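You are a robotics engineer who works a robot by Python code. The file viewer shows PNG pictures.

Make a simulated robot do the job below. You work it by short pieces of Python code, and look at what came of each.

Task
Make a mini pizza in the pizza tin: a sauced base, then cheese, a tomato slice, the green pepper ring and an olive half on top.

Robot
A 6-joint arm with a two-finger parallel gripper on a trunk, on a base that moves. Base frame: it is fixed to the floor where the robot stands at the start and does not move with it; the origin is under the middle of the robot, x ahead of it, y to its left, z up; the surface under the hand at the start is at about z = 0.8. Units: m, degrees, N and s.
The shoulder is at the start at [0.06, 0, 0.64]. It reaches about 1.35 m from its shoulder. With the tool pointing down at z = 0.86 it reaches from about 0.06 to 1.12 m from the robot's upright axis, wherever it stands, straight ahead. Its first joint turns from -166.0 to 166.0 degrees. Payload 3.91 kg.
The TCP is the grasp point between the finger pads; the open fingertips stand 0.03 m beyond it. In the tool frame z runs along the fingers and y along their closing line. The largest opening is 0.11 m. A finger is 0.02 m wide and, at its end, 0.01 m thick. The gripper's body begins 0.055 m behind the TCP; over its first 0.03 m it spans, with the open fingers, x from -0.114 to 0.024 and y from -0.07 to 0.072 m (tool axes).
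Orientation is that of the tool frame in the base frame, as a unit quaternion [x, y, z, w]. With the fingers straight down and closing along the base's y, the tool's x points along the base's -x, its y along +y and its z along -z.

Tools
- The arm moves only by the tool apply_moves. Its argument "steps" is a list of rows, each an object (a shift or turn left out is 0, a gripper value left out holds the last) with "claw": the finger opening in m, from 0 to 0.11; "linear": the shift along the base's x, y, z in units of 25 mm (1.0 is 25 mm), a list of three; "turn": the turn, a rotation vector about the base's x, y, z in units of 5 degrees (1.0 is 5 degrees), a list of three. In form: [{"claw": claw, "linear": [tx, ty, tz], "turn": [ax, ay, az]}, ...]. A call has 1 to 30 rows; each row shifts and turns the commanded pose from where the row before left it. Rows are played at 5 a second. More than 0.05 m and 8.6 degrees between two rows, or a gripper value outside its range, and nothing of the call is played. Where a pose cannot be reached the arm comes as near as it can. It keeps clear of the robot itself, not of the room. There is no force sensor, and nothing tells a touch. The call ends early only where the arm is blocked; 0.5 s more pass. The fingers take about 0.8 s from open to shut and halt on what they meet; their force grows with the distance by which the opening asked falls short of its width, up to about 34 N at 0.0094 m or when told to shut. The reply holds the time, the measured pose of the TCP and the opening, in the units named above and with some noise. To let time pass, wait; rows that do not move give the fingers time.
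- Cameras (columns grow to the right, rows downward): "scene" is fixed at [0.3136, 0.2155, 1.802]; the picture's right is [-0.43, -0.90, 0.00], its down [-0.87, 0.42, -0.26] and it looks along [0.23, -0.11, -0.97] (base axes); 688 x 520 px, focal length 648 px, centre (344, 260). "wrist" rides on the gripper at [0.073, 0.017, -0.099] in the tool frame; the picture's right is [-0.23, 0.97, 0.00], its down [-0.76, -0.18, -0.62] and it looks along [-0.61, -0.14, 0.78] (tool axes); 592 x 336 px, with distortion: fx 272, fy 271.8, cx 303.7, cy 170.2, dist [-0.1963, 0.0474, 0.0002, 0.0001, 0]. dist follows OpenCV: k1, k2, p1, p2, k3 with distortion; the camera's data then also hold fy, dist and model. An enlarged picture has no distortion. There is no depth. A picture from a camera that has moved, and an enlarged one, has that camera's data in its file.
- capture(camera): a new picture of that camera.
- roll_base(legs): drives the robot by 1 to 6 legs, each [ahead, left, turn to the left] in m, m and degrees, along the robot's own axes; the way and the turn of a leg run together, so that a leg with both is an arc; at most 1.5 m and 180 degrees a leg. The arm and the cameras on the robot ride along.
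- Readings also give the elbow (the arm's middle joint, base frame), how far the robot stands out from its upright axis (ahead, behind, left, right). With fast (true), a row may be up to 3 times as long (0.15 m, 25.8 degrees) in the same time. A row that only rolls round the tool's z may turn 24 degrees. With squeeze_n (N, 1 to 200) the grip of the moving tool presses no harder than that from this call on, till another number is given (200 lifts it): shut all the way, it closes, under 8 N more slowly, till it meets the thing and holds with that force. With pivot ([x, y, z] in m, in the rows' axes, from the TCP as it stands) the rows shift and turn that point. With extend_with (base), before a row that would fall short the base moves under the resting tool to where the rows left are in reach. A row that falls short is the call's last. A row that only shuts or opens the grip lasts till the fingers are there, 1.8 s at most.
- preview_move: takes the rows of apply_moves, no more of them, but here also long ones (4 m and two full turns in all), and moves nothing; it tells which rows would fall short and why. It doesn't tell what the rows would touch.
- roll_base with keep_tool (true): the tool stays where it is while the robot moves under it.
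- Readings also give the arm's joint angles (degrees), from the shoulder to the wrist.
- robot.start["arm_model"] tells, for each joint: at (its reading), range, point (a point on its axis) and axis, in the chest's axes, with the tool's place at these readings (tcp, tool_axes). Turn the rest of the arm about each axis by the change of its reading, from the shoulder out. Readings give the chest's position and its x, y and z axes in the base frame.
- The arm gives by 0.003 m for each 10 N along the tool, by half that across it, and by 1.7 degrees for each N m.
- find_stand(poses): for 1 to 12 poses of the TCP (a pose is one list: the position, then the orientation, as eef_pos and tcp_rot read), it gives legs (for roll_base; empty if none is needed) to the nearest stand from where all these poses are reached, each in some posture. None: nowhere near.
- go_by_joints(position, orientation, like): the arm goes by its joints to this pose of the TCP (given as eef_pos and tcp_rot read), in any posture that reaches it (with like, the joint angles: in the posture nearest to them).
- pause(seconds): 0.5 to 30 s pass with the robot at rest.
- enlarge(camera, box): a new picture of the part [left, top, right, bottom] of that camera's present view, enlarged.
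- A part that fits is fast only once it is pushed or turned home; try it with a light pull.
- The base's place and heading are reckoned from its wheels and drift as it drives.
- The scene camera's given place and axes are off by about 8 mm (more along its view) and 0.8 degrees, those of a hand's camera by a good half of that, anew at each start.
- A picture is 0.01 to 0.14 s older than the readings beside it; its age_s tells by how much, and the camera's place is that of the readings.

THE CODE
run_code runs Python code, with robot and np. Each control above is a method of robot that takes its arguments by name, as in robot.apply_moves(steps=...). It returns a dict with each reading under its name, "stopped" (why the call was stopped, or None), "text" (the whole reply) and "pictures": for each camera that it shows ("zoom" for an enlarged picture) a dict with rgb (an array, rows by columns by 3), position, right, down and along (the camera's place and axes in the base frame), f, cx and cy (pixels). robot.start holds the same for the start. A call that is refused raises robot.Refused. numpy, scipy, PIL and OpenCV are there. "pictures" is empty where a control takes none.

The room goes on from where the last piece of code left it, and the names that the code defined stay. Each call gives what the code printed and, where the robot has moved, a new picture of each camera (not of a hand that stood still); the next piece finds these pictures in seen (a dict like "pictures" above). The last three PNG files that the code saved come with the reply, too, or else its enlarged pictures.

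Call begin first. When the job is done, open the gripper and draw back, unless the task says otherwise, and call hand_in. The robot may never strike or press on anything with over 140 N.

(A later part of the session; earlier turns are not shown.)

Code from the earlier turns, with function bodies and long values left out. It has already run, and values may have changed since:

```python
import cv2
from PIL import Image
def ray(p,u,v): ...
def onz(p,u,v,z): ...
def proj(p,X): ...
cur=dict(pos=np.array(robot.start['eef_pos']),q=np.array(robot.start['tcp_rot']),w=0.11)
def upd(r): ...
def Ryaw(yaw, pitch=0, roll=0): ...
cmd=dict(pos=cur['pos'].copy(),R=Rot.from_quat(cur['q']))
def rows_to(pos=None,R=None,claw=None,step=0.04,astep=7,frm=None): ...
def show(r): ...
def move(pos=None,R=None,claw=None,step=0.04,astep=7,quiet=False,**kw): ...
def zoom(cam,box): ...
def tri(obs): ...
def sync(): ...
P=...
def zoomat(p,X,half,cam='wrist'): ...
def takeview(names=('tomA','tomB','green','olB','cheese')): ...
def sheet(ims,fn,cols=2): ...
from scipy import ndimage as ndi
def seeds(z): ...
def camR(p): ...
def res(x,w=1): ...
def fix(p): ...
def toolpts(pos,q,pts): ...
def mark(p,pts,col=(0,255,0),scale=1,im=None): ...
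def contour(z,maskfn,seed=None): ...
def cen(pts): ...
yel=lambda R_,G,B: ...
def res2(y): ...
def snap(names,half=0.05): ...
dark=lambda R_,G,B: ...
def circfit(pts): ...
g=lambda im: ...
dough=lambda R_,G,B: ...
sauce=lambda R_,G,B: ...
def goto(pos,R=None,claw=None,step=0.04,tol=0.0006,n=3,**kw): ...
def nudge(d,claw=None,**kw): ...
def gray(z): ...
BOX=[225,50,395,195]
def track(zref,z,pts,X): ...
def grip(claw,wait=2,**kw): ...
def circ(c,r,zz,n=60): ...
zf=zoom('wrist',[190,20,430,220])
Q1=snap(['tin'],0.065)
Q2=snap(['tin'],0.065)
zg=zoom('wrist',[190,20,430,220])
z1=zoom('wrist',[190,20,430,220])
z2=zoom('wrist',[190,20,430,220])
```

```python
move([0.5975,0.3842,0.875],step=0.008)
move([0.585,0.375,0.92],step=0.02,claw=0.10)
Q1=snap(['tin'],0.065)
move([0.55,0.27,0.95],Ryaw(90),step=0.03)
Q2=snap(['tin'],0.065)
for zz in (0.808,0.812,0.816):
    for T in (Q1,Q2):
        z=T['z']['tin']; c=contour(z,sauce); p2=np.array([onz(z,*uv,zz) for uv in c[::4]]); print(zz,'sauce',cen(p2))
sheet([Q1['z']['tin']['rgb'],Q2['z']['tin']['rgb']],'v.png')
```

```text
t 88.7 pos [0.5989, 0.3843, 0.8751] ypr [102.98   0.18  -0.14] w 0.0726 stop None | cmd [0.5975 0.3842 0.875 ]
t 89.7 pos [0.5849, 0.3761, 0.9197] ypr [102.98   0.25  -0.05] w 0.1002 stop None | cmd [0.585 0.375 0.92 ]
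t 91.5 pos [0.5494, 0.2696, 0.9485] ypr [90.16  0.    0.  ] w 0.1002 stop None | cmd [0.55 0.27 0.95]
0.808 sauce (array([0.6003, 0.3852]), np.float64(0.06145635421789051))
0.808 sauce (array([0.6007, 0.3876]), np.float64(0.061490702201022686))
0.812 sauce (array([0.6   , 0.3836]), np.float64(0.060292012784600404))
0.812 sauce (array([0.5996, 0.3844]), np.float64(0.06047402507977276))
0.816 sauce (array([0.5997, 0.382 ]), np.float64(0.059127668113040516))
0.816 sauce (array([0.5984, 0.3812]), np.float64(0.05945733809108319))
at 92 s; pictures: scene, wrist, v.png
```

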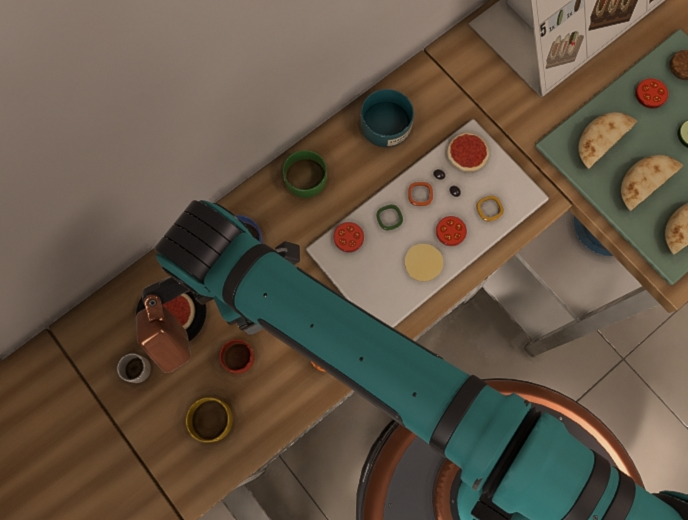

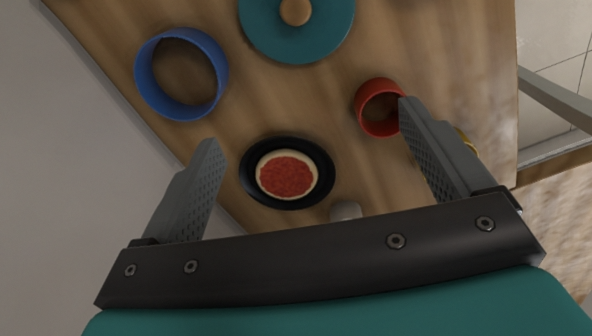

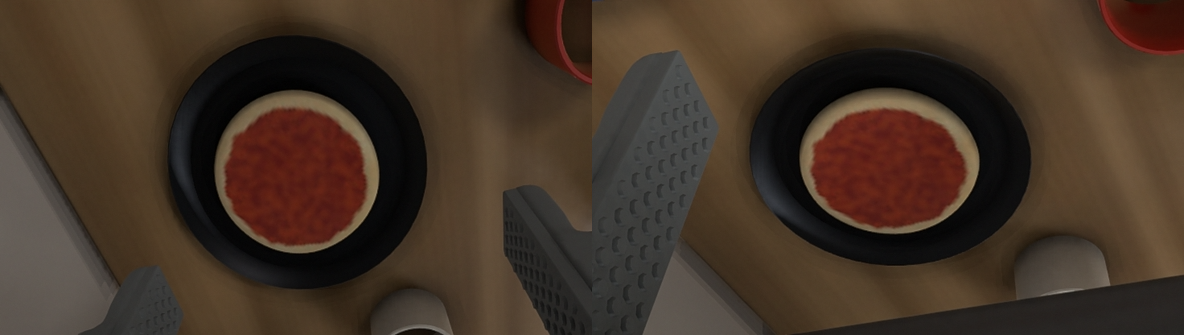

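```python
z=Q1['z']['tin']; 
def ring_outline(z):
    im=z['rgb'].astype(float); m=(im[...,0]>im[...,2]*1.3)&(im[...,0]>55); lab,n=ndi.label(m); H,W=m.shape
    m=ndi.binary_fill_holes(lab==lab[H//2,W//2]); return max(cv2.findContours(m.astype(np.uint8),cv2.RETR_EXTERNAL,cv2.CHAIN_APPROX_NONE)[0],key=len)[:,0]
for T in (Q1,Q2):
    z=T['z']['tin']; print('base in tin',circfit(np.array([onz(z,*uv,0.808) for uv in ring_outline(z)[::4]])))
move([0.50,0.05,0.94],Ryaw(85),step=0.035)
move([0.495,-0.0152,0.89],Ryaw(85),step=0.025,claw=0.085)
C1=snap(['cheese'],0.045)
z=C1['z']['cheese']; pts=np.array([onz(z,*uv,0.8155) for uv in contour(z,yel)]); cc,dd=cen(pts); print(cc,dd)
for yaw in range(55,150,5):
    a=np.radians(yaw); n=np.array([-np.sin(a),np.cos(a)]); t=np.array([np.cos(a),np.sin(a)])
    s=(pts[:,:2]-cc)@n; u=(pts[:,:2]-cc)@t
    print(yaw,round(s.max()-s.min(),4),'contacts',round(u[s>s.max()-0.0002].mean(),4),round(u[s<s.min()+0.0002].mean(),4),'mid',round((s.max()+s.min())/2,4))
sheet([z['rgb']],'v.png',1)
```

```text
base in tin (array([0.5997, 0.3838]), np.float64(0.0718), np.float64(0.00025))
base in tin (array([0.5996, 0.385 ]), np.float64(0.0735), np.float64(0.00062))
t 94.5 pos [0.5033, 0.0511, 0.939] ypr [84.97  0.24 -0.09] w 0.1002 stop None | cmd [0.5  0.05 0.94]
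t 95.9 pos [0.4963, -0.0155, 0.8897] ypr [85.06 -0.01 -0.32] w 0.0857 stop None | cmd [ 0.495  -0.0152  0.89  ]
[ 0.4943 -0.0128] 0.06291067776734975
55 0.0629 contacts 0.0004 -0.0007 mid 0.0002
60 0.0626 contacts 0.0005 -0.0008 mid 0.0002
65 0.0627 contacts 0.0003 0.0032 mid 0.0002
70 0.0628 contacts 0.0011 0.0019 mid 0.0
75 0.0627 contacts 0.002 0.0013 mid -0.0001
80 0.0628 contacts 0.0015 0.0036 mid -0.0003
85 0.0632 contacts 0.0003 0.0034 mid -0.0004
90 0.0634 contacts 0.0016 0.0016 mid -0.0006
95 0.0632 contacts 0.0021 0.0003 mid -0.0007
100 0.0631 contacts 0.0023 0.0007 mid -0.0008
105 0.0631 contacts -0.0039 -0.0012 mid -0.0008
110 0.0632 contacts -0.0035 -0.0019 mid -0.0005
115 0.0633 contacts -0.0035 -0.0034 mid -0.0002
120 0.0632 contacts -0.0027 -0.003 mid 0.0001
125 0.0632 contacts -0.0015 -0.0003 mid 0.0002
130 0.0635 contacts -0.0008 0.0013 mid 0.0002
135 0.0636 contacts 0.0001 0.001 mid 0.0002
140 0.0636 contacts 0.0003 0.0004 mid 0.0002
145 0.0636 contacts 0.0 -0.0008 mid 0.0001
at 96 s; pictures: scene, wrist, v.png
```

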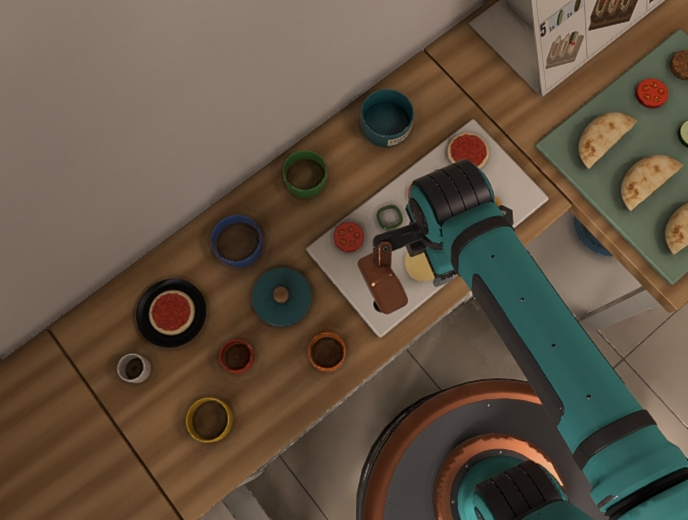

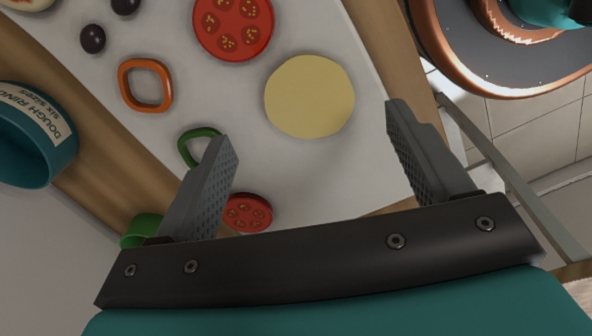

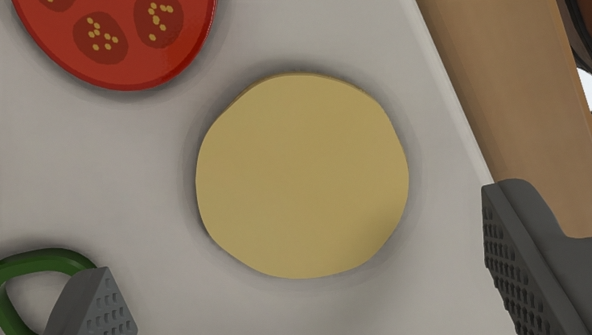

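```python
move([0.4947,-0.014,0.86],Ryaw(77),step=0.015,astep=4,claw=0.078)
move([0.4947,-0.014,0.846],step=0.006)
C2=snap(['cheese'],0.055); print(cur['pos'],cur['q'])
z=C2['z']['cheese']; pts=np.array([onz(z,*uv,0.8155) for uv in contour(z,yel)]); print(cen(pts))
sheet([z['rgb']],'v.png',1)
```

```text
t 97.6 pos [0.4964, -0.0141, 0.8609] ypr [76.76  0.23 -0.11] w 0.08 stop None | cmd [ 0.4947 -0.014   0.86  ]
t 98.8 pos [0.4954, -0.0139, 0.8456] ypr [76.77  0.34  0.12] w 0.0781 stop None | cmd [ 0.4947 -0.014   0.846 ]
[ 0.4954 -0.0139  0.8456] [-0.621  0.784 -0.001 -0.003]
(array([ 0.4945, -0.0144]), np.float64(0.062010449763636004))
at 99 s; pictures: scene, wrist, v.png
```

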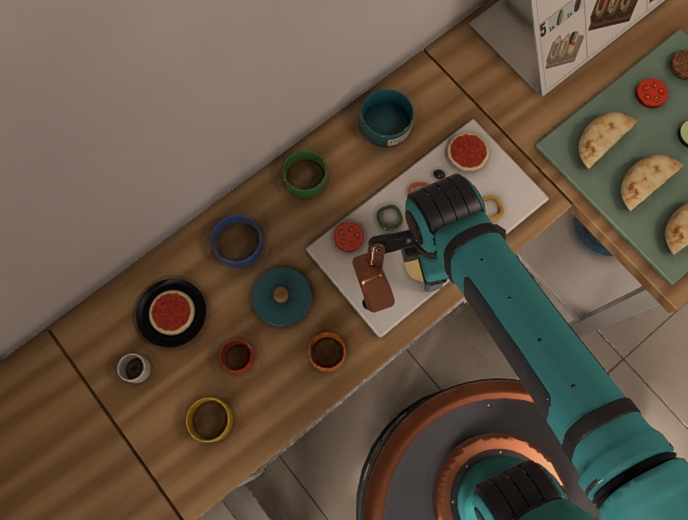

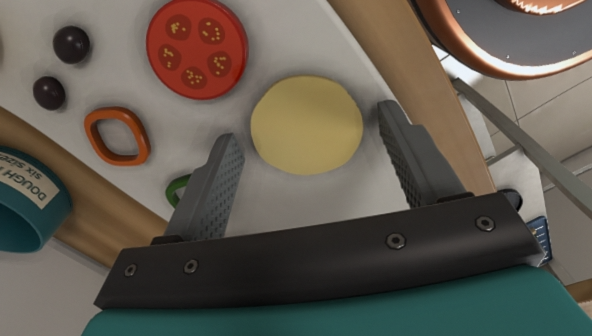

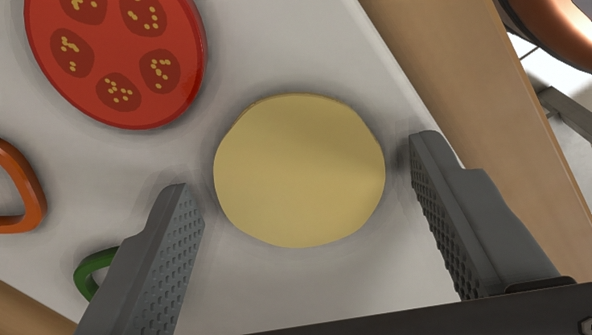

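```python
def mktrack(box,zpl,maskfn=None):
    zr=fix(zoom('wrist',box)); g=cv2.GaussianBlur(zr['rgb'][...,1],(0,0),1.2)
    c=contour(zr,sauce if maskfn is None else maskfn); m=np.zeros(g.shape,np.uint8); cv2.fillPoly(m,[c],255); m=cv2.erode(m,np.ones((21,21)))
    pts=cv2.goodFeaturesToTrack(g,60,0.05,8,mask=m); X=np.array([onz(zr,*p_[0],zpl) for p_ in pts])
    def f():
        z=fix(zoom('wrist',box)); a=dict(zr); b=dict(z); a['rgb']=zr['rgb'][...,[1,1,1]]; b['rgb']=z['rgb'][...,[1,1,1]]
        t,e=track(a,b,pts,X); return t.round(2),round(e,2)
    return f
tr=mktrack([130,0,270,110],0.820)
for zz in [0.844,0.843,0.842,0.841,0.840]:
    move([0.4945,-0.014,zz]); print('    ',tr())
```

```text
t 99.9 pos [0.4943, -0.0135, 0.8457] ypr [76.77  0.34  0.12] w 0.0781 stop None | cmd [ 0.4945 -0.014   0.844 ]
     (array([ 0.01,  0.43, -2.11]), np.float64(0.06))
t 100.3 pos [0.4952, -0.013, 0.8431] ypr [76.77  0.34  0.12] w 0.0781 stop None | cmd [ 0.4945 -0.014   0.843 ]
     (array([-0.05,  0.86, -3.23]), np.float64(0.09))
t 100.8 pos [0.4954, -0.013, 0.843] ypr [76.77  0.34  0.12] w 0.0781 stop None | cmd [ 0.4945 -0.014   0.842 ]
     (array([ 0.24,  0.28, -4.24]), np.float64(0.11))
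t 101.3 pos [0.4952, -0.0125, 0.8429] ypr [76.77  0.34  0.12] w 0.0781 stop None | cmd [ 0.4945 -0.014   0.841 ]
     (array([ 0.16,  0.49, -4.2 ]), np.float64(0.11))
t 101.7 pos [0.4951, -0.0131, 0.842] ypr [76.77  0.25  0.05] w 0.0779 stop None | cmd [ 0.4945 -0.014   0.84  ]
     (array([-0.08,  0.71, -4.22]), np.float64(0.11))
at 102 s; pictures: scene, wrist, 215_zoom.png, 217_zoom.png, 219_zoom.png
```

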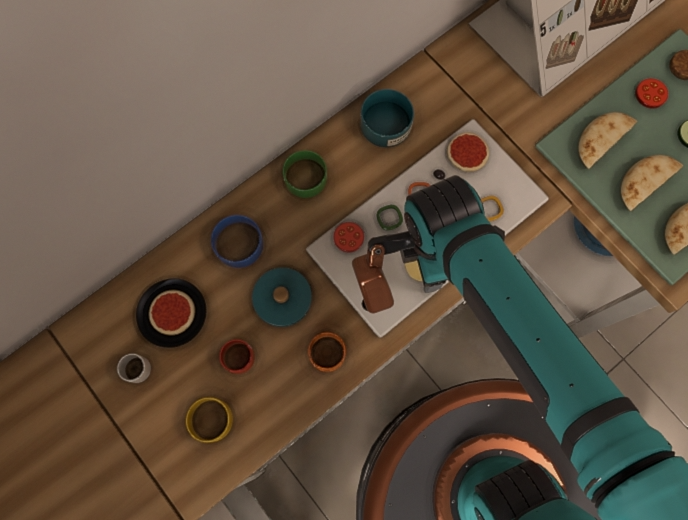

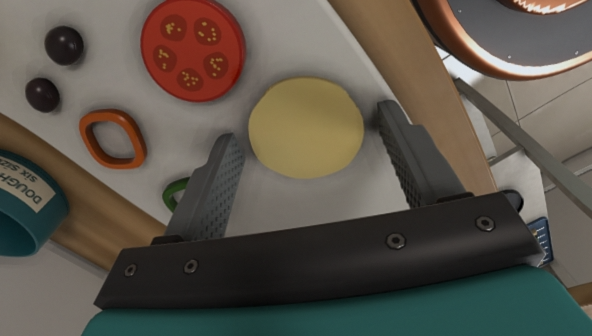

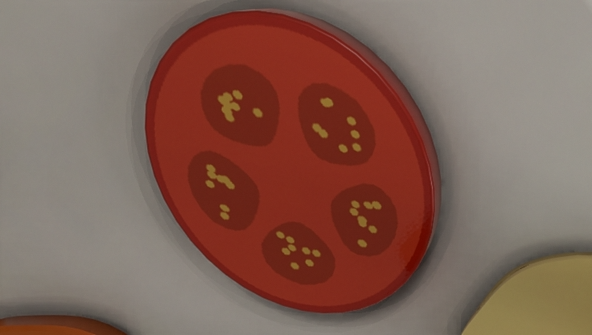

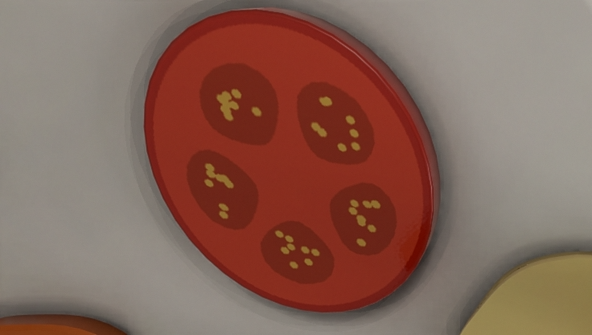

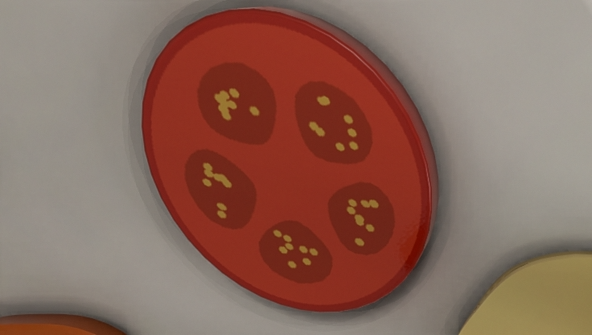

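```python
move([0.4945,-0.0143,0.8429]); print(tr())
grip(0.0,3,squeeze_n=5); print(tr())
za=zoom('wrist',BOX)
move([0.4945,-0.0143,0.865],step=0.006)
zb=zoom('wrist',BOX)
sheet([za['rgb'],zb['rgb']],'v.png')
```

```text
t 102.3 pos [0.4946, -0.0119, 0.8434] ypr [76.77  0.34  0.12] w 0.0781 stop None | cmd [ 0.4945 -0.0143  0.8429]
(array([ 0.04,  1.28, -3.61]), np.float64(0.11))
t 107.8 pos [0.4956, -0.0128, 0.8425] ypr [76.77  0.25  0.05] w 0.0123 stop None | cmd [ 0.4945 -0.0143  0.8429]
(array([ 0.54,  0.69, -3.73]), np.float64(0.1))
t 109.2 pos [0.4954, -0.0136, 0.8643] ypr [76.77  0.25  0.05] w 0.0123 stop None | cmd [ 0.4945 -0.0143  0.865 ]
at 109 s; pictures: scene, wrist, v.png
```

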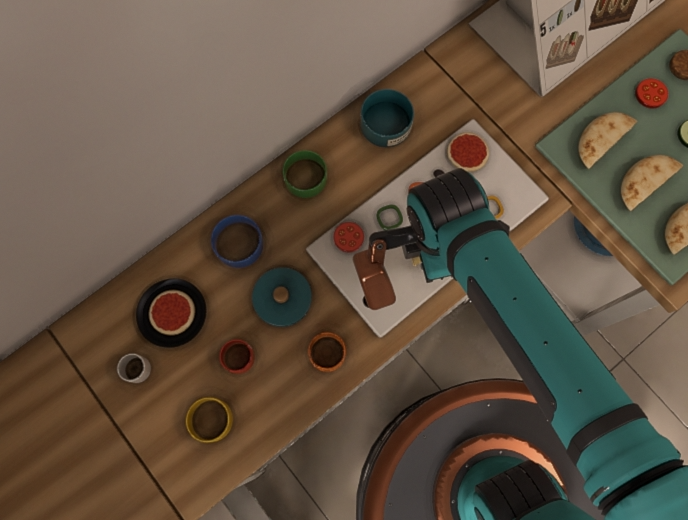

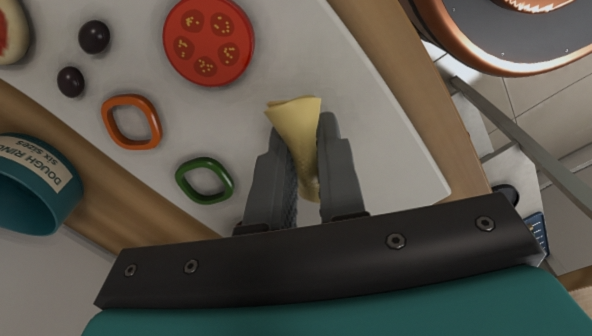

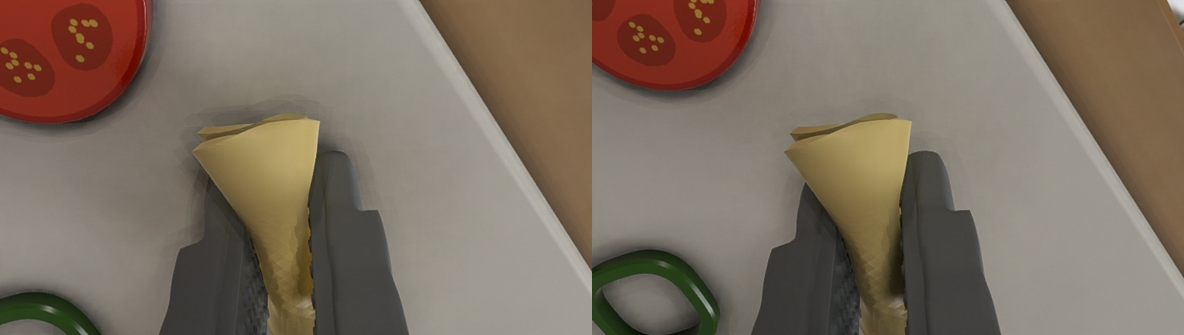

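```python
a=zoom('wrist',[245,85,365,150]); b=zoom('wrist',[230,125,380,215]); c=zoom('scene',[375,225,465,295])
```

```text
at 109 s; pictures: 229_zoom.png, 230_zoom.png, 231_zoom.png
```

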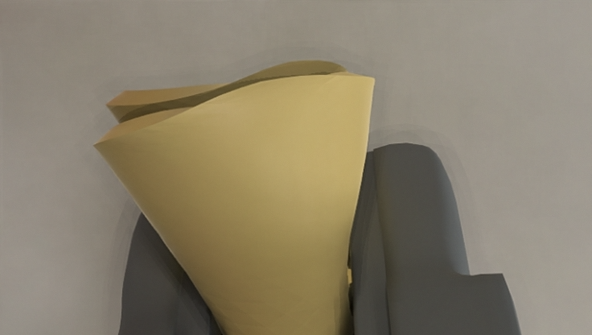

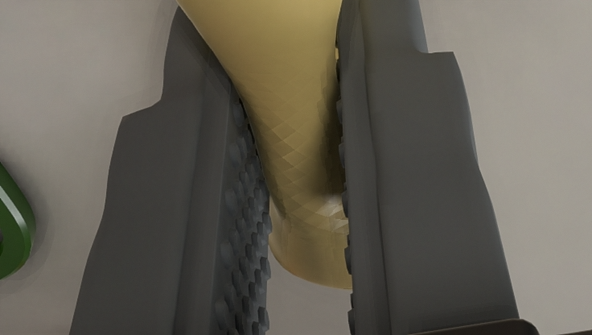

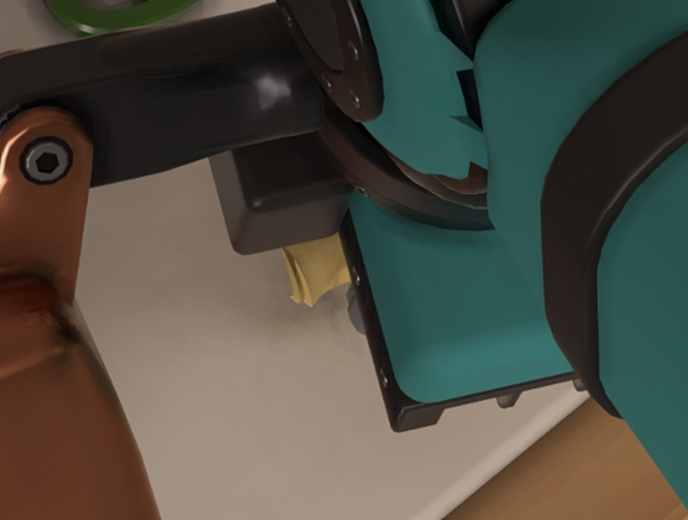

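```python
move([0.4945,-0.0143,0.8432],step=0.006)
ims=[]
for w in (0.018,0.025,0.033,0.041):
    grip(w,2); ims.append(zoom('wrist',BOX)['rgb'])
sheet(ims,'v.png')
```

```text
t 110.3 pos [0.4958, -0.0134, 0.8421] ypr [76.77  0.18  0.14] w 0.0123 stop None | cmd [ 0.4945 -0.0143  0.8432]
t 115.9 pos [0.4937, -0.0139, 0.8422] ypr [76.77  0.18  0.14] w 0.0183 stop None | cmd [ 0.4945 -0.0143  0.8432]
t 121.5 pos [0.4936, -0.0135, 0.8421] ypr [76.77  0.27  0.21] w 0.0253 stop None | cmd [ 0.4945 -0.0143  0.8432]
t 127.1 pos [0.4935, -0.0142, 0.842] ypr [76.93 -0.13 -0.39] w 0.0336 stop None | cmd [ 0.4945 -0.0143  0.8432]
t 132.7 pos [0.4934, -0.0138, 0.842] ypr [76.93 -0.11 -0.23] w 0.0415 stop None | cmd [ 0.4945 -0.0143  0.8432]
at 133 s; pictures: scene, wrist, v.png
```

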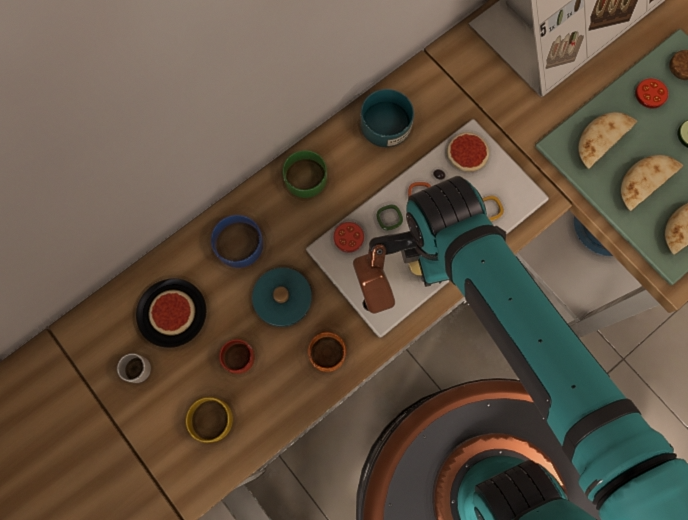

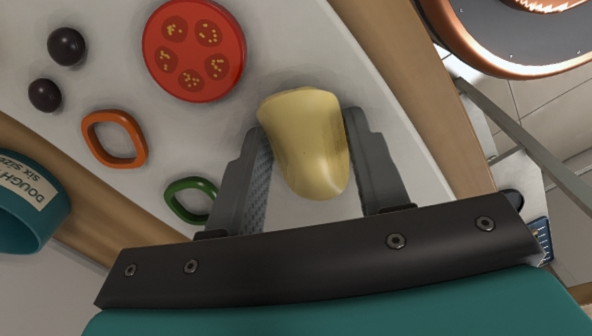

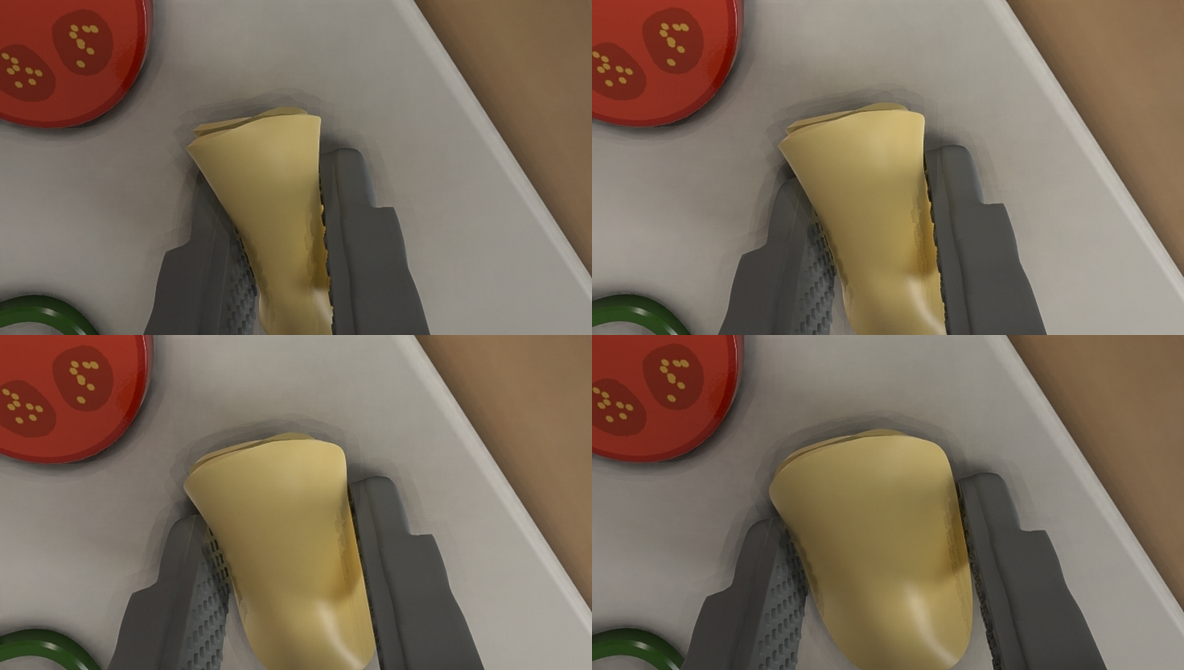

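```python
ims=[]
for w in (0.049,0.056):
    grip(w,1); ims.append(zoom('wrist',BOX)['rgb'])
sheet(ims,'v.png')
```

```text
t 138.1 pos [0.4934, -0.0134, 0.842] ypr [76.93 -0.11 -0.23] w 0.0489 stop None | cmd [ 0.4945 -0.0143  0.8432]
t 143.5 pos [0.4959, -0.0137, 0.842] ypr [76.93 -0.18 -0.14] w 0.0563 stop None | cmd [ 0.4945 -0.0143  0.8432]
at 144 s; pictures: scene, wrist, v.png
```

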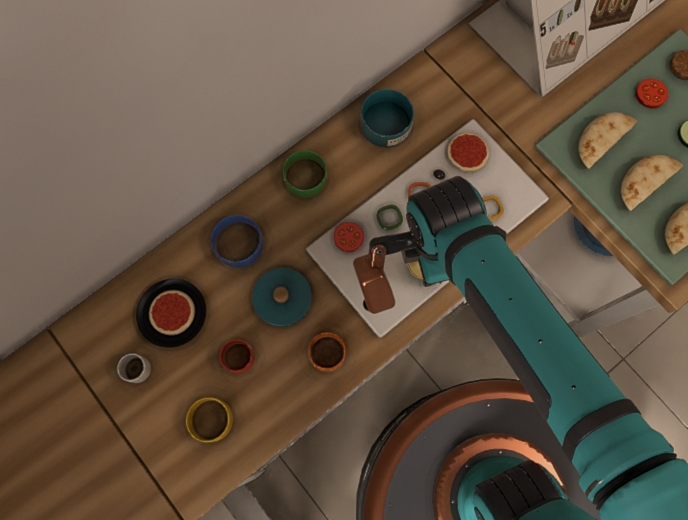

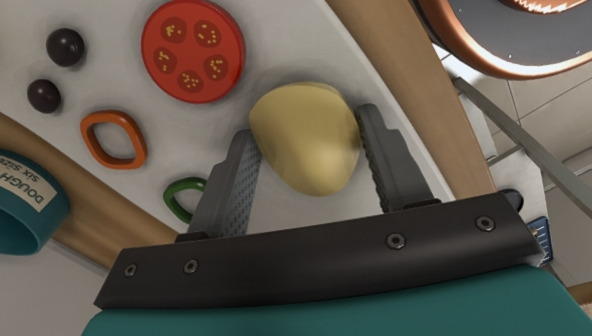

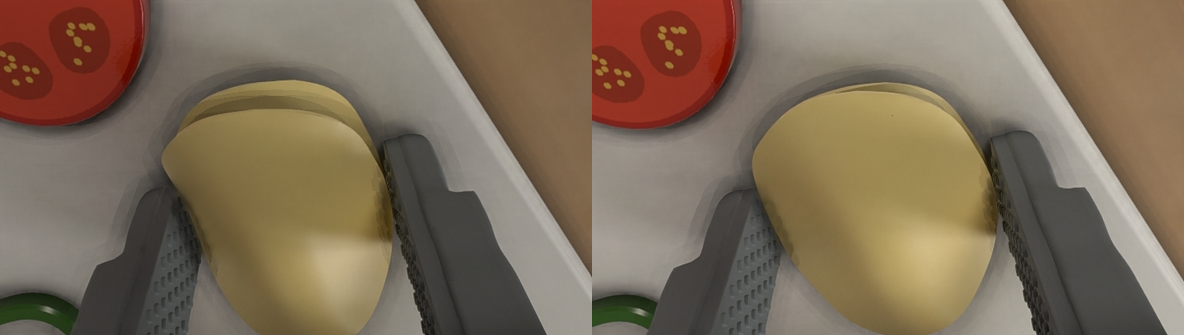

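```python
ims=[zoom('wrist',[260,70,360,126])['rgb']]
for w in (0.062,0.075):
    grip(w,1); ims.append(zoom('wrist',BOX)['rgb'])
ims.append(zoom('wrist',[260,65,360,121])['rgb'])
sheet(ims,'v.png')
```

```text
t 148.9 pos [0.4971, -0.0147, 0.8429] ypr [76.93 -0.18 -0.14] w 0.0625 stop None | cmd [ 0.4945 -0.0143  0.8432]
t 149.7 pos [0.4971, -0.0142, 0.8429] ypr [76.93 -0.02 -0.16] w 0.0753 stop None | cmd [ 0.4945 -0.0143  0.8432]
at 150 s; pictures: scene, wrist, v.png
```

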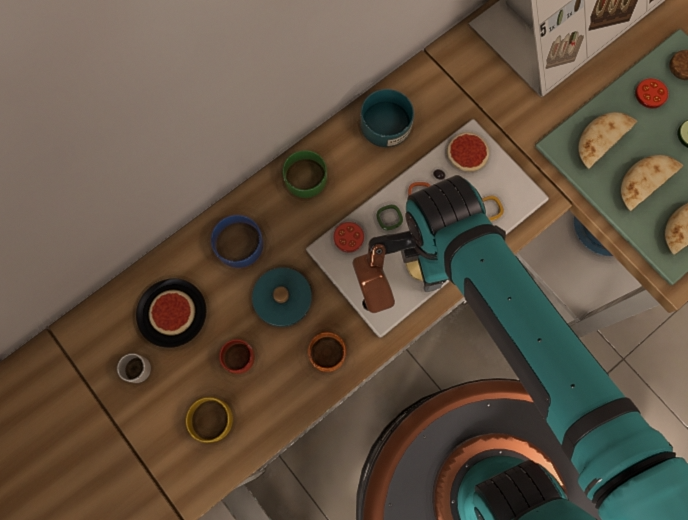

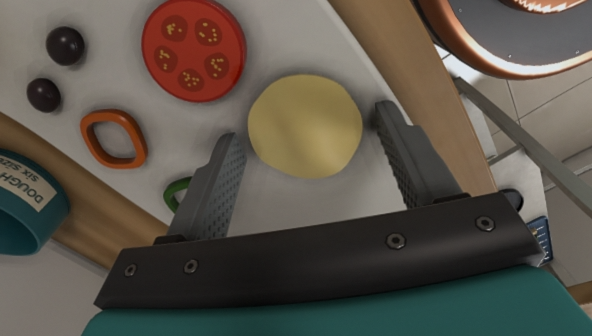

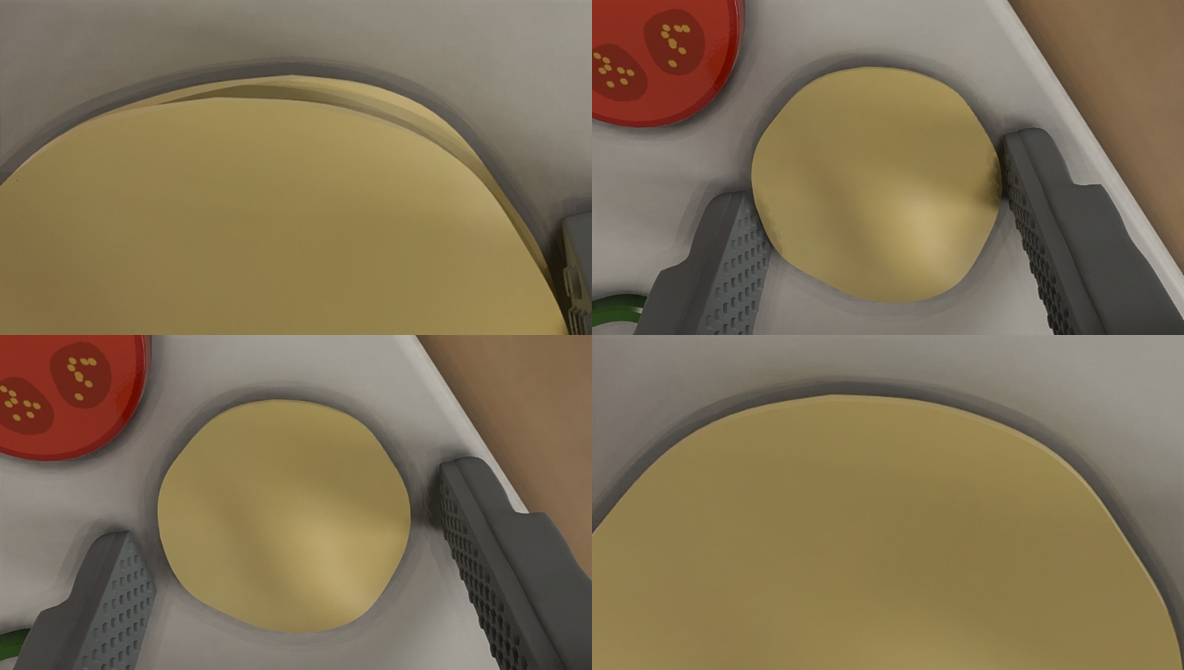

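```python
move([0.4945,-0.0143,0.90],step=0.012)
rows=rows_to([0.41,-0.035,0.90],Ryaw(13,-35),0.11,astep=6)
print(robot.preview_move(steps=rows)['text'])
```

```text
t 151.2 pos [0.4945, -0.0144, 0.9002] ypr [76.93 -0.11 -0.23] w 0.0753 stop None | cmd [ 0.4945 -0.0143  0.9   ]
every row is in reach
at 151 s; pictures: scene, wrist
```

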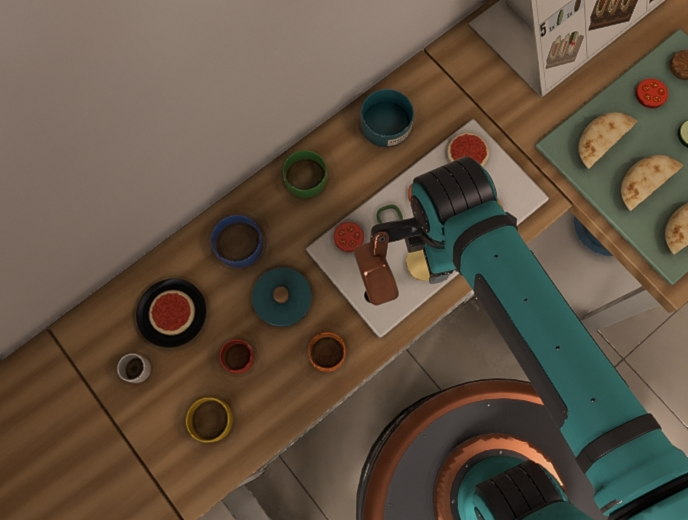

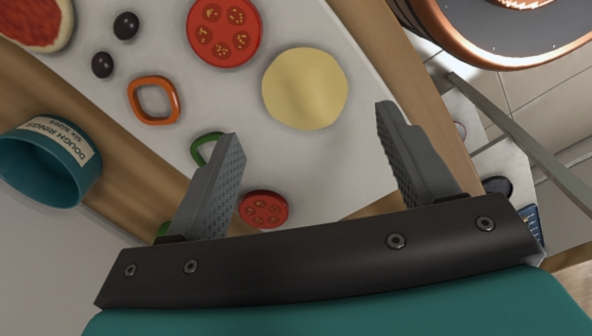

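```python
move([0.41,-0.035,0.90],Ryaw(13,-35),0.11,astep=6)
move([0.41,-0.035,0.862],step=0.012)
L=snap(['cheese'],0.025)
a=zoomat(L['p'],[0.465,-0.02,0.814],0.012); b=zoomat(L['p'],[0.59,-0.11,0.815],0.03); c=zoomat(L['p'],[0.586,0.003,0.815],0.025)
sheet([L['z']['cheese']['rgb'][::-1,::-1],a['rgb'][::-1,::-1],b['rgb'][::-1,::-1],c['rgb'][::-1,::-1]],'v.png')
```

```text
t 154.4 pos [0.4102, -0.0345, 0.9003] ypr [ 13.25 -34.86  -0.43] w 0.1098 stop None | cmd [ 0.41  -0.035  0.9  ]
t 155.6 pos [0.4102, -0.0347, 0.8624] ypr [ 13.39 -34.86  -0.47] w 0.1098 stop None | cmd [ 0.41  -0.035  0.862]
at 156 s; pictures: scene, wrist, v.png
```

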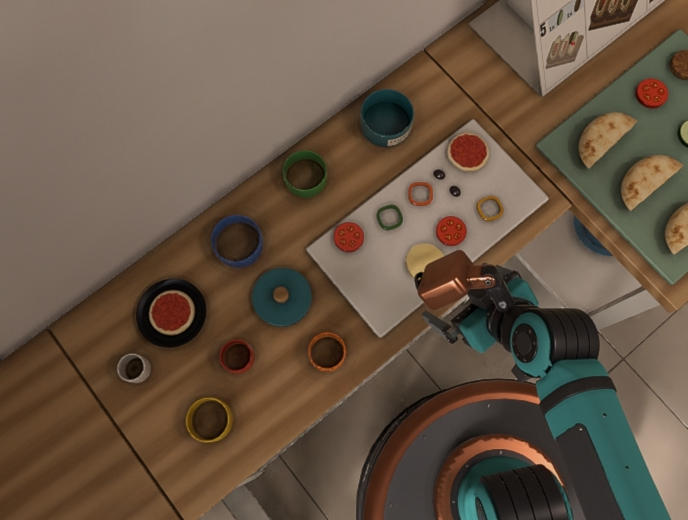

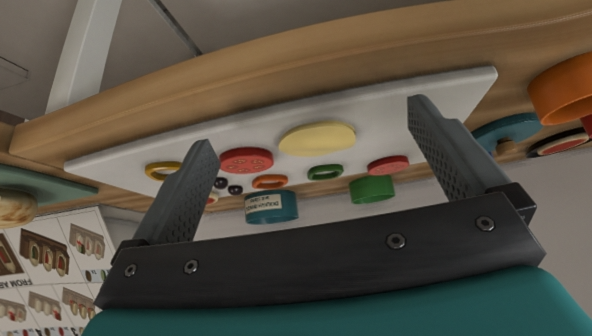

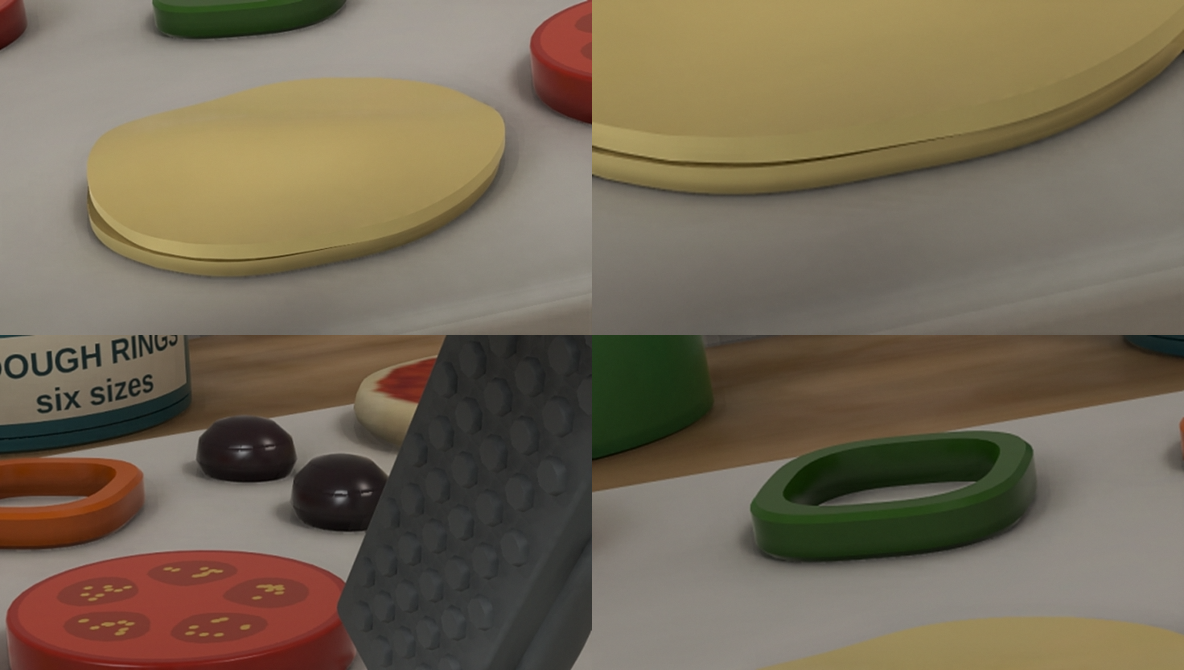

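```python
def heights(p,u,vs,z0=0.812):
    # flipped pixel coords; first v is the foot
    H,W=p['rgb'].shape[:2]; p=fix(p)
    F=onz(p,W-1-u,H-1-vs[0],z0); out=[]
    for v in vs[1:]:
        o,d=ray(p,W-1-u,H-1-v); t=np.linalg.norm((F-o)[:2])/np.linalg.norm(d[:2]); out.append(round((o+d*t)[2]-z0,4))
    return F,out
print(heights(a,150,[194,166,163,138]))
print(heights(a,400,[157,131,101]))
print('ring',heights(c,300,[556-335,519-335,511-335]))
print('tomato',heights(L['z']['cheese'],585,[121,88]))
print('olive',heights(b,245,[481-335,450-335]))
Image.fromarray(cv2.resize(np.clip((a['rgb'][::-1,::-1].astype(float)-50)*2,0,255).astype(np.uint8),None,fx=2,fy=2,interpolation=cv2.INTER_CUBIC)).save('v.png')
```

```text
(array([ 0.4653, -0.0091,  0.812 ]), [np.float64(0.0023), np.float64(0.0025), np.float64(0.0046)])
(array([ 0.4678, -0.0281,  0.812 ]), [np.float64(0.0022), np.float64(0.0046)])
ring (array([0.568 , 0.0001, 0.812 ]), [np.float64(0.0054), np.float64(0.0065)])
tomato (array([ 0.5075, -0.0609,  0.812 ]), [np.float64(0.0057)])
olive (array([ 0.6148, -0.1076,  0.812 ]), [np.float64(0.0064)])
at 156 s; pictures: v.png
```

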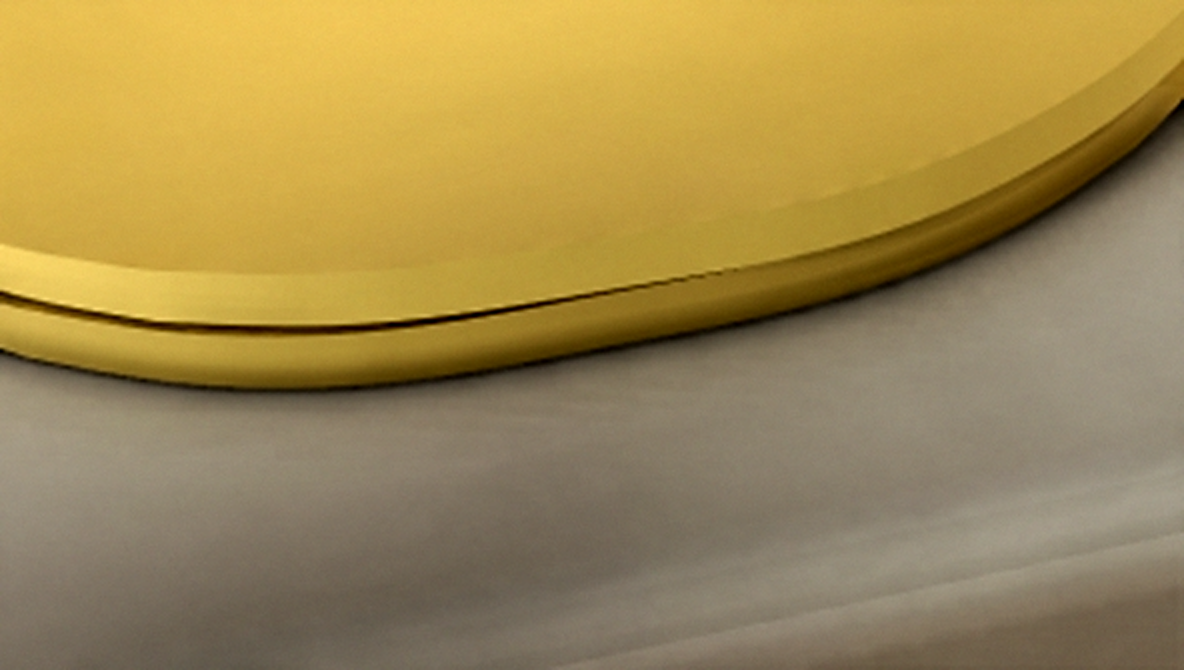

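```python
move([0.41,-0.035,0.91],step=0.015)
move([0.4945,-0.0145,0.90],Ryaw(77),0.076,astep=6)
move([0.4945,-0.0145,0.85],step=0.012)
move([0.4945,-0.0145,0.846],step=0.004)
C2=snap(['cheese'],0.055)
z=C2['z']['cheese']; pts=np.array([onz(z,*uv,0.8160) for uv in contour(z,yel)]); print(cen(pts),cur['pos'])
tr=mktrack([130,0,270,110],0.820)
for zz in [0.843,0.842,0.841]:
    move([0.4945,-0.0145,zz]); print('    ',tr())
move([0.4945,-0.0145,0.8448]); print('    ',tr())
sheet([zoom('wrist',BOX)['rgb']],'v.png',1)
```

```text
t 157.2 pos [0.4095, -0.035, 0.9105] ypr [ 13.25 -34.86  -0.43] w 0.1098 stop None | cmd [ 0.41  -0.035  0.91 ]
t 160.6 pos [0.4961, -0.0133, 0.8977] ypr [77.18 -0.07  0.09] w 0.0772 stop None | cmd [ 0.4945 -0.0145  0.9   ]
t 162.7 pos [0.4969, -0.0132, 0.8492] ypr [77.09  0.14 -0.18] w 0.0772 stop None | cmd [ 0.4945 -0.0145  0.85  ]
t 163.4 pos [0.4961, -0.0139, 0.8466] ypr [77.09  0.07 -0.09] w 0.0773 stop None | cmd [ 0.4945 -0.0145  0.846 ]
(array([ 0.4947, -0.0157]), np.float64(0.06282412286021698)) [ 0.4948 -0.013   0.8444]
t 164.9 pos [0.496, -0.0139, 0.842] ypr [77.09  0.16 -0.02] w 0.0775 stop None | cmd [ 0.4945 -0.0145  0.843 ]
     (array([ 0.18, -0.56, -2.42]), np.float64(0.04))
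t 165.7 pos [0.4957, -0.0134, 0.8415] ypr [77.09  0.16 -0.02] w 0.0776 stop None | cmd [ 0.4945 -0.0145  0.842 ]
     (array([-1.  , -0.03, -2.7 ]), np.float64(0.2))
t 166.5 pos [0.4959, -0.0127, 0.8409] ypr [77.09  0.16 -0.02] w 0.0758 stop None | cmd [ 0.4945 -0.0145  0.841 ]
     (array([-1.18,  0.39, -2.73]), np.float64(0.22))
t 167.3 pos [0.4949, -0.0136, 0.8433] ypr [77.09  0.16 -0.02] w 0.0767 stop None | cmd [ 0.4945 -0.0145  0.8448]
     (array([-0.71, -0.61, -0.89]), np.float64(0.21))
at 167 s; pictures: scene, wrist, v.png
```

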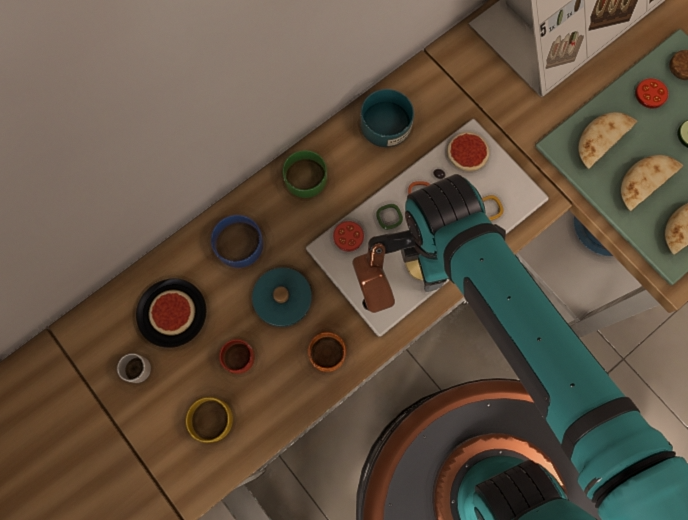

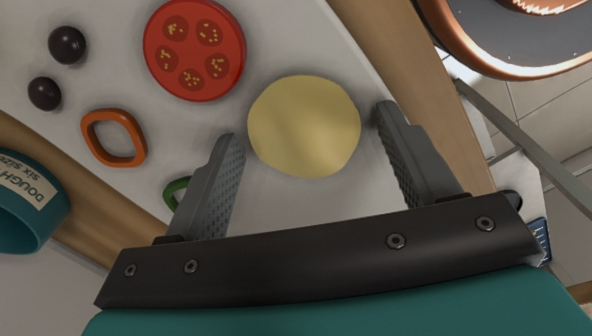

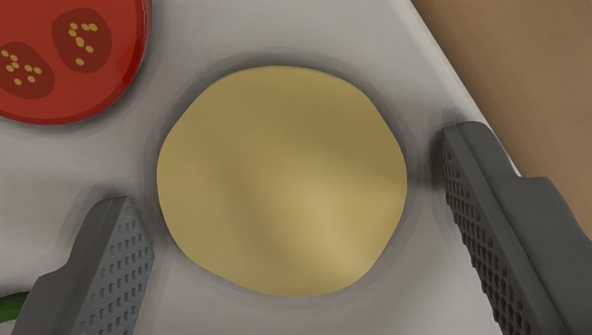

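```python
move([0.4952,-0.0148,0.8458]); t,e=tr(); print(t)
if abs(t[2]-0.2)>0.3:
    move(cmd['pos']+[0,0,(0.2-t[2])/1000]); print(tr())
ims=[]
for w in (0.064,0.057,0.050,0.043):
    grip(w,1); print(tr()); ims.append(zoom('wrist',BOX)['rgb'])
sheet(ims,'v.png')
```

```text
t 167.9 pos [0.4968, -0.0142, 0.8456] ypr [77.09  0.16 -0.02] w 0.0767 stop None | cmd [ 0.4952 -0.0148  0.8458]
[ 0.19 -0.17 -0.1 ]
t 168.1 pos [0.4968, -0.0142, 0.8456] ypr [77.09  0.16 -0.02] w 0.0767 stop None | cmd [ 0.4952 -0.0148  0.8461]
(array([ 0.21, -0.17, -0.09]), np.float64(0.21))
t 170.1 pos [0.4968, -0.0142, 0.8454] ypr [77.09 -0.18 -0.14] w 0.0637 stop None | cmd [ 0.4952 -0.0148  0.8461]
(array([ 0.26, -0.77,  0.02]), np.float64(0.19))
t 171.5 pos [0.4971, -0.0138, 0.8452] ypr [77.09 -0.09 -0.07] w 0.0571 stop None | cmd [ 0.4952 -0.0148  0.8461]
(array([ 0.46, -0.25, -0.28]), np.float64(0.18))
t 173.8 pos [0.4966, -0.014, 0.8451] ypr [77.09  0.12 -0.34] w 0.0504 stop None | cmd [ 0.4952 -0.0148  0.8461]
(array([ 0.01, -0.68,  0.09]), np.float64(0.21))
t 175.6 pos [0.4968, -0.0129, 0.8455] ypr [77.09  0.    0.  ] w 0.0428 stop None | cmd [ 0.4952 -0.0148  0.8461]
(array([0.45, 0.22, 0.54]), np.float64(0.21))
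at 176 s; pictures: scene, wrist, v.png
```

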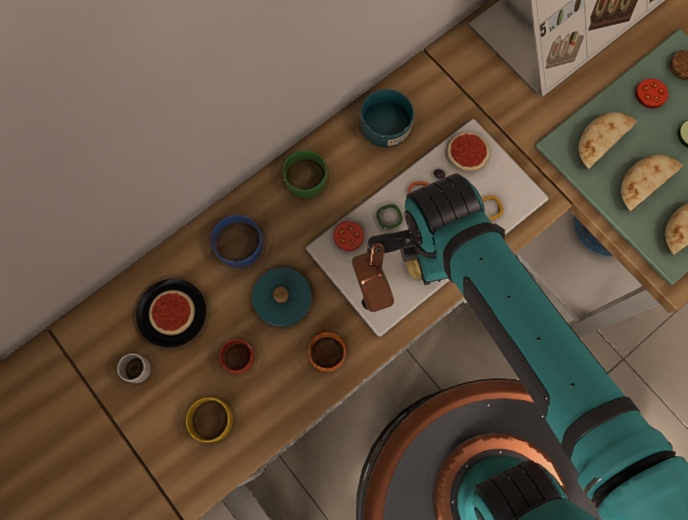

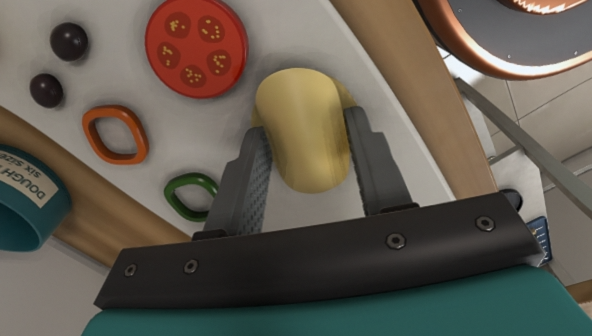

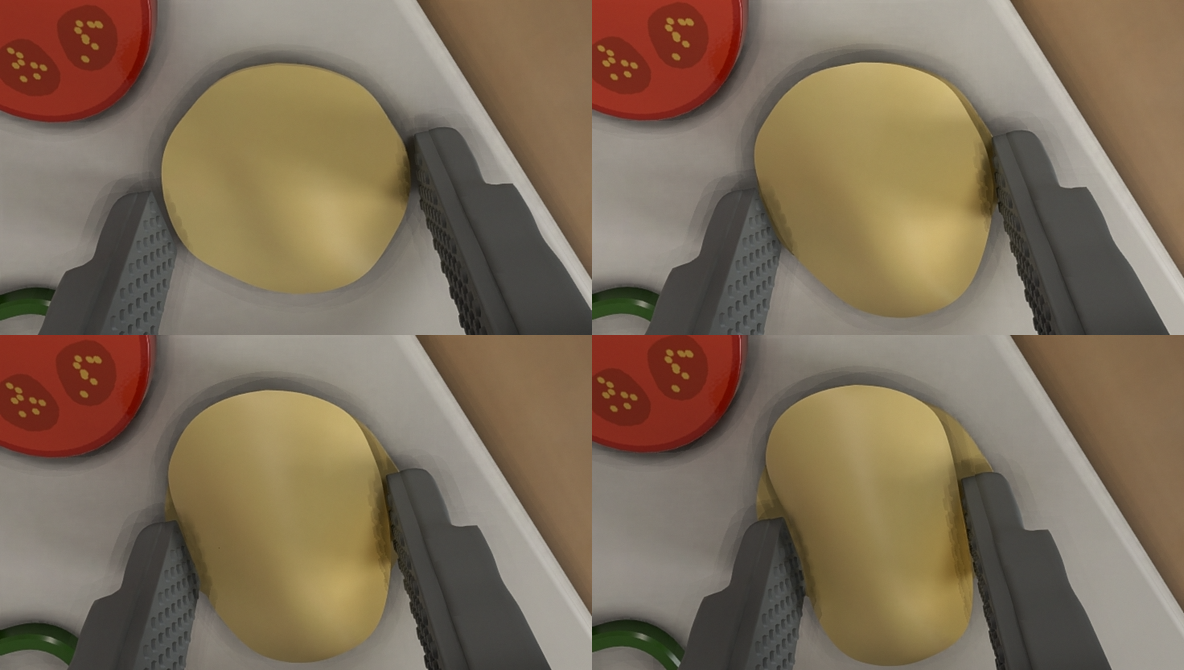

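```python
ims=[]
for w in (0.036,0.029):
    grip(w,1); ims.append(zoom('wrist',BOX)['rgb'])
move(cmd['pos']+[0,0,0.008],step=0.002); ims.append(zoom('wrist',BOX)['rgb'])
move(cmd['pos']+[0,0,0.02],step=0.005); ims.append(zoom('wrist',BOX)['rgb'])
sheet(ims,'v.png')
```

```text
t 176.6 pos [0.4963, -0.0132, 0.8453] ypr [77.09  0.09  0.07] w 0.0352 stop None | cmd [ 0.4952 -0.0148  0.8461]
t 177.7 pos [0.4967, -0.0132, 0.8452] ypr [77.09  0.25  0.05] w 0.0284 stop None | cmd [ 0.4952 -0.0148  0.8461]
t 179.1 pos [0.4966, -0.014, 0.8542] ypr [77.09  0.25  0.05] w 0.0284 stop None | cmd [ 0.4952 -0.0148  0.8541]
t 180.4 pos [0.4972, -0.013, 0.8725] ypr [77.09  0.09  0.07] w 0.0284 stop None | cmd [ 0.4952 -0.0148  0.8741]
at 180 s; pictures: scene, wrist, v.png
```

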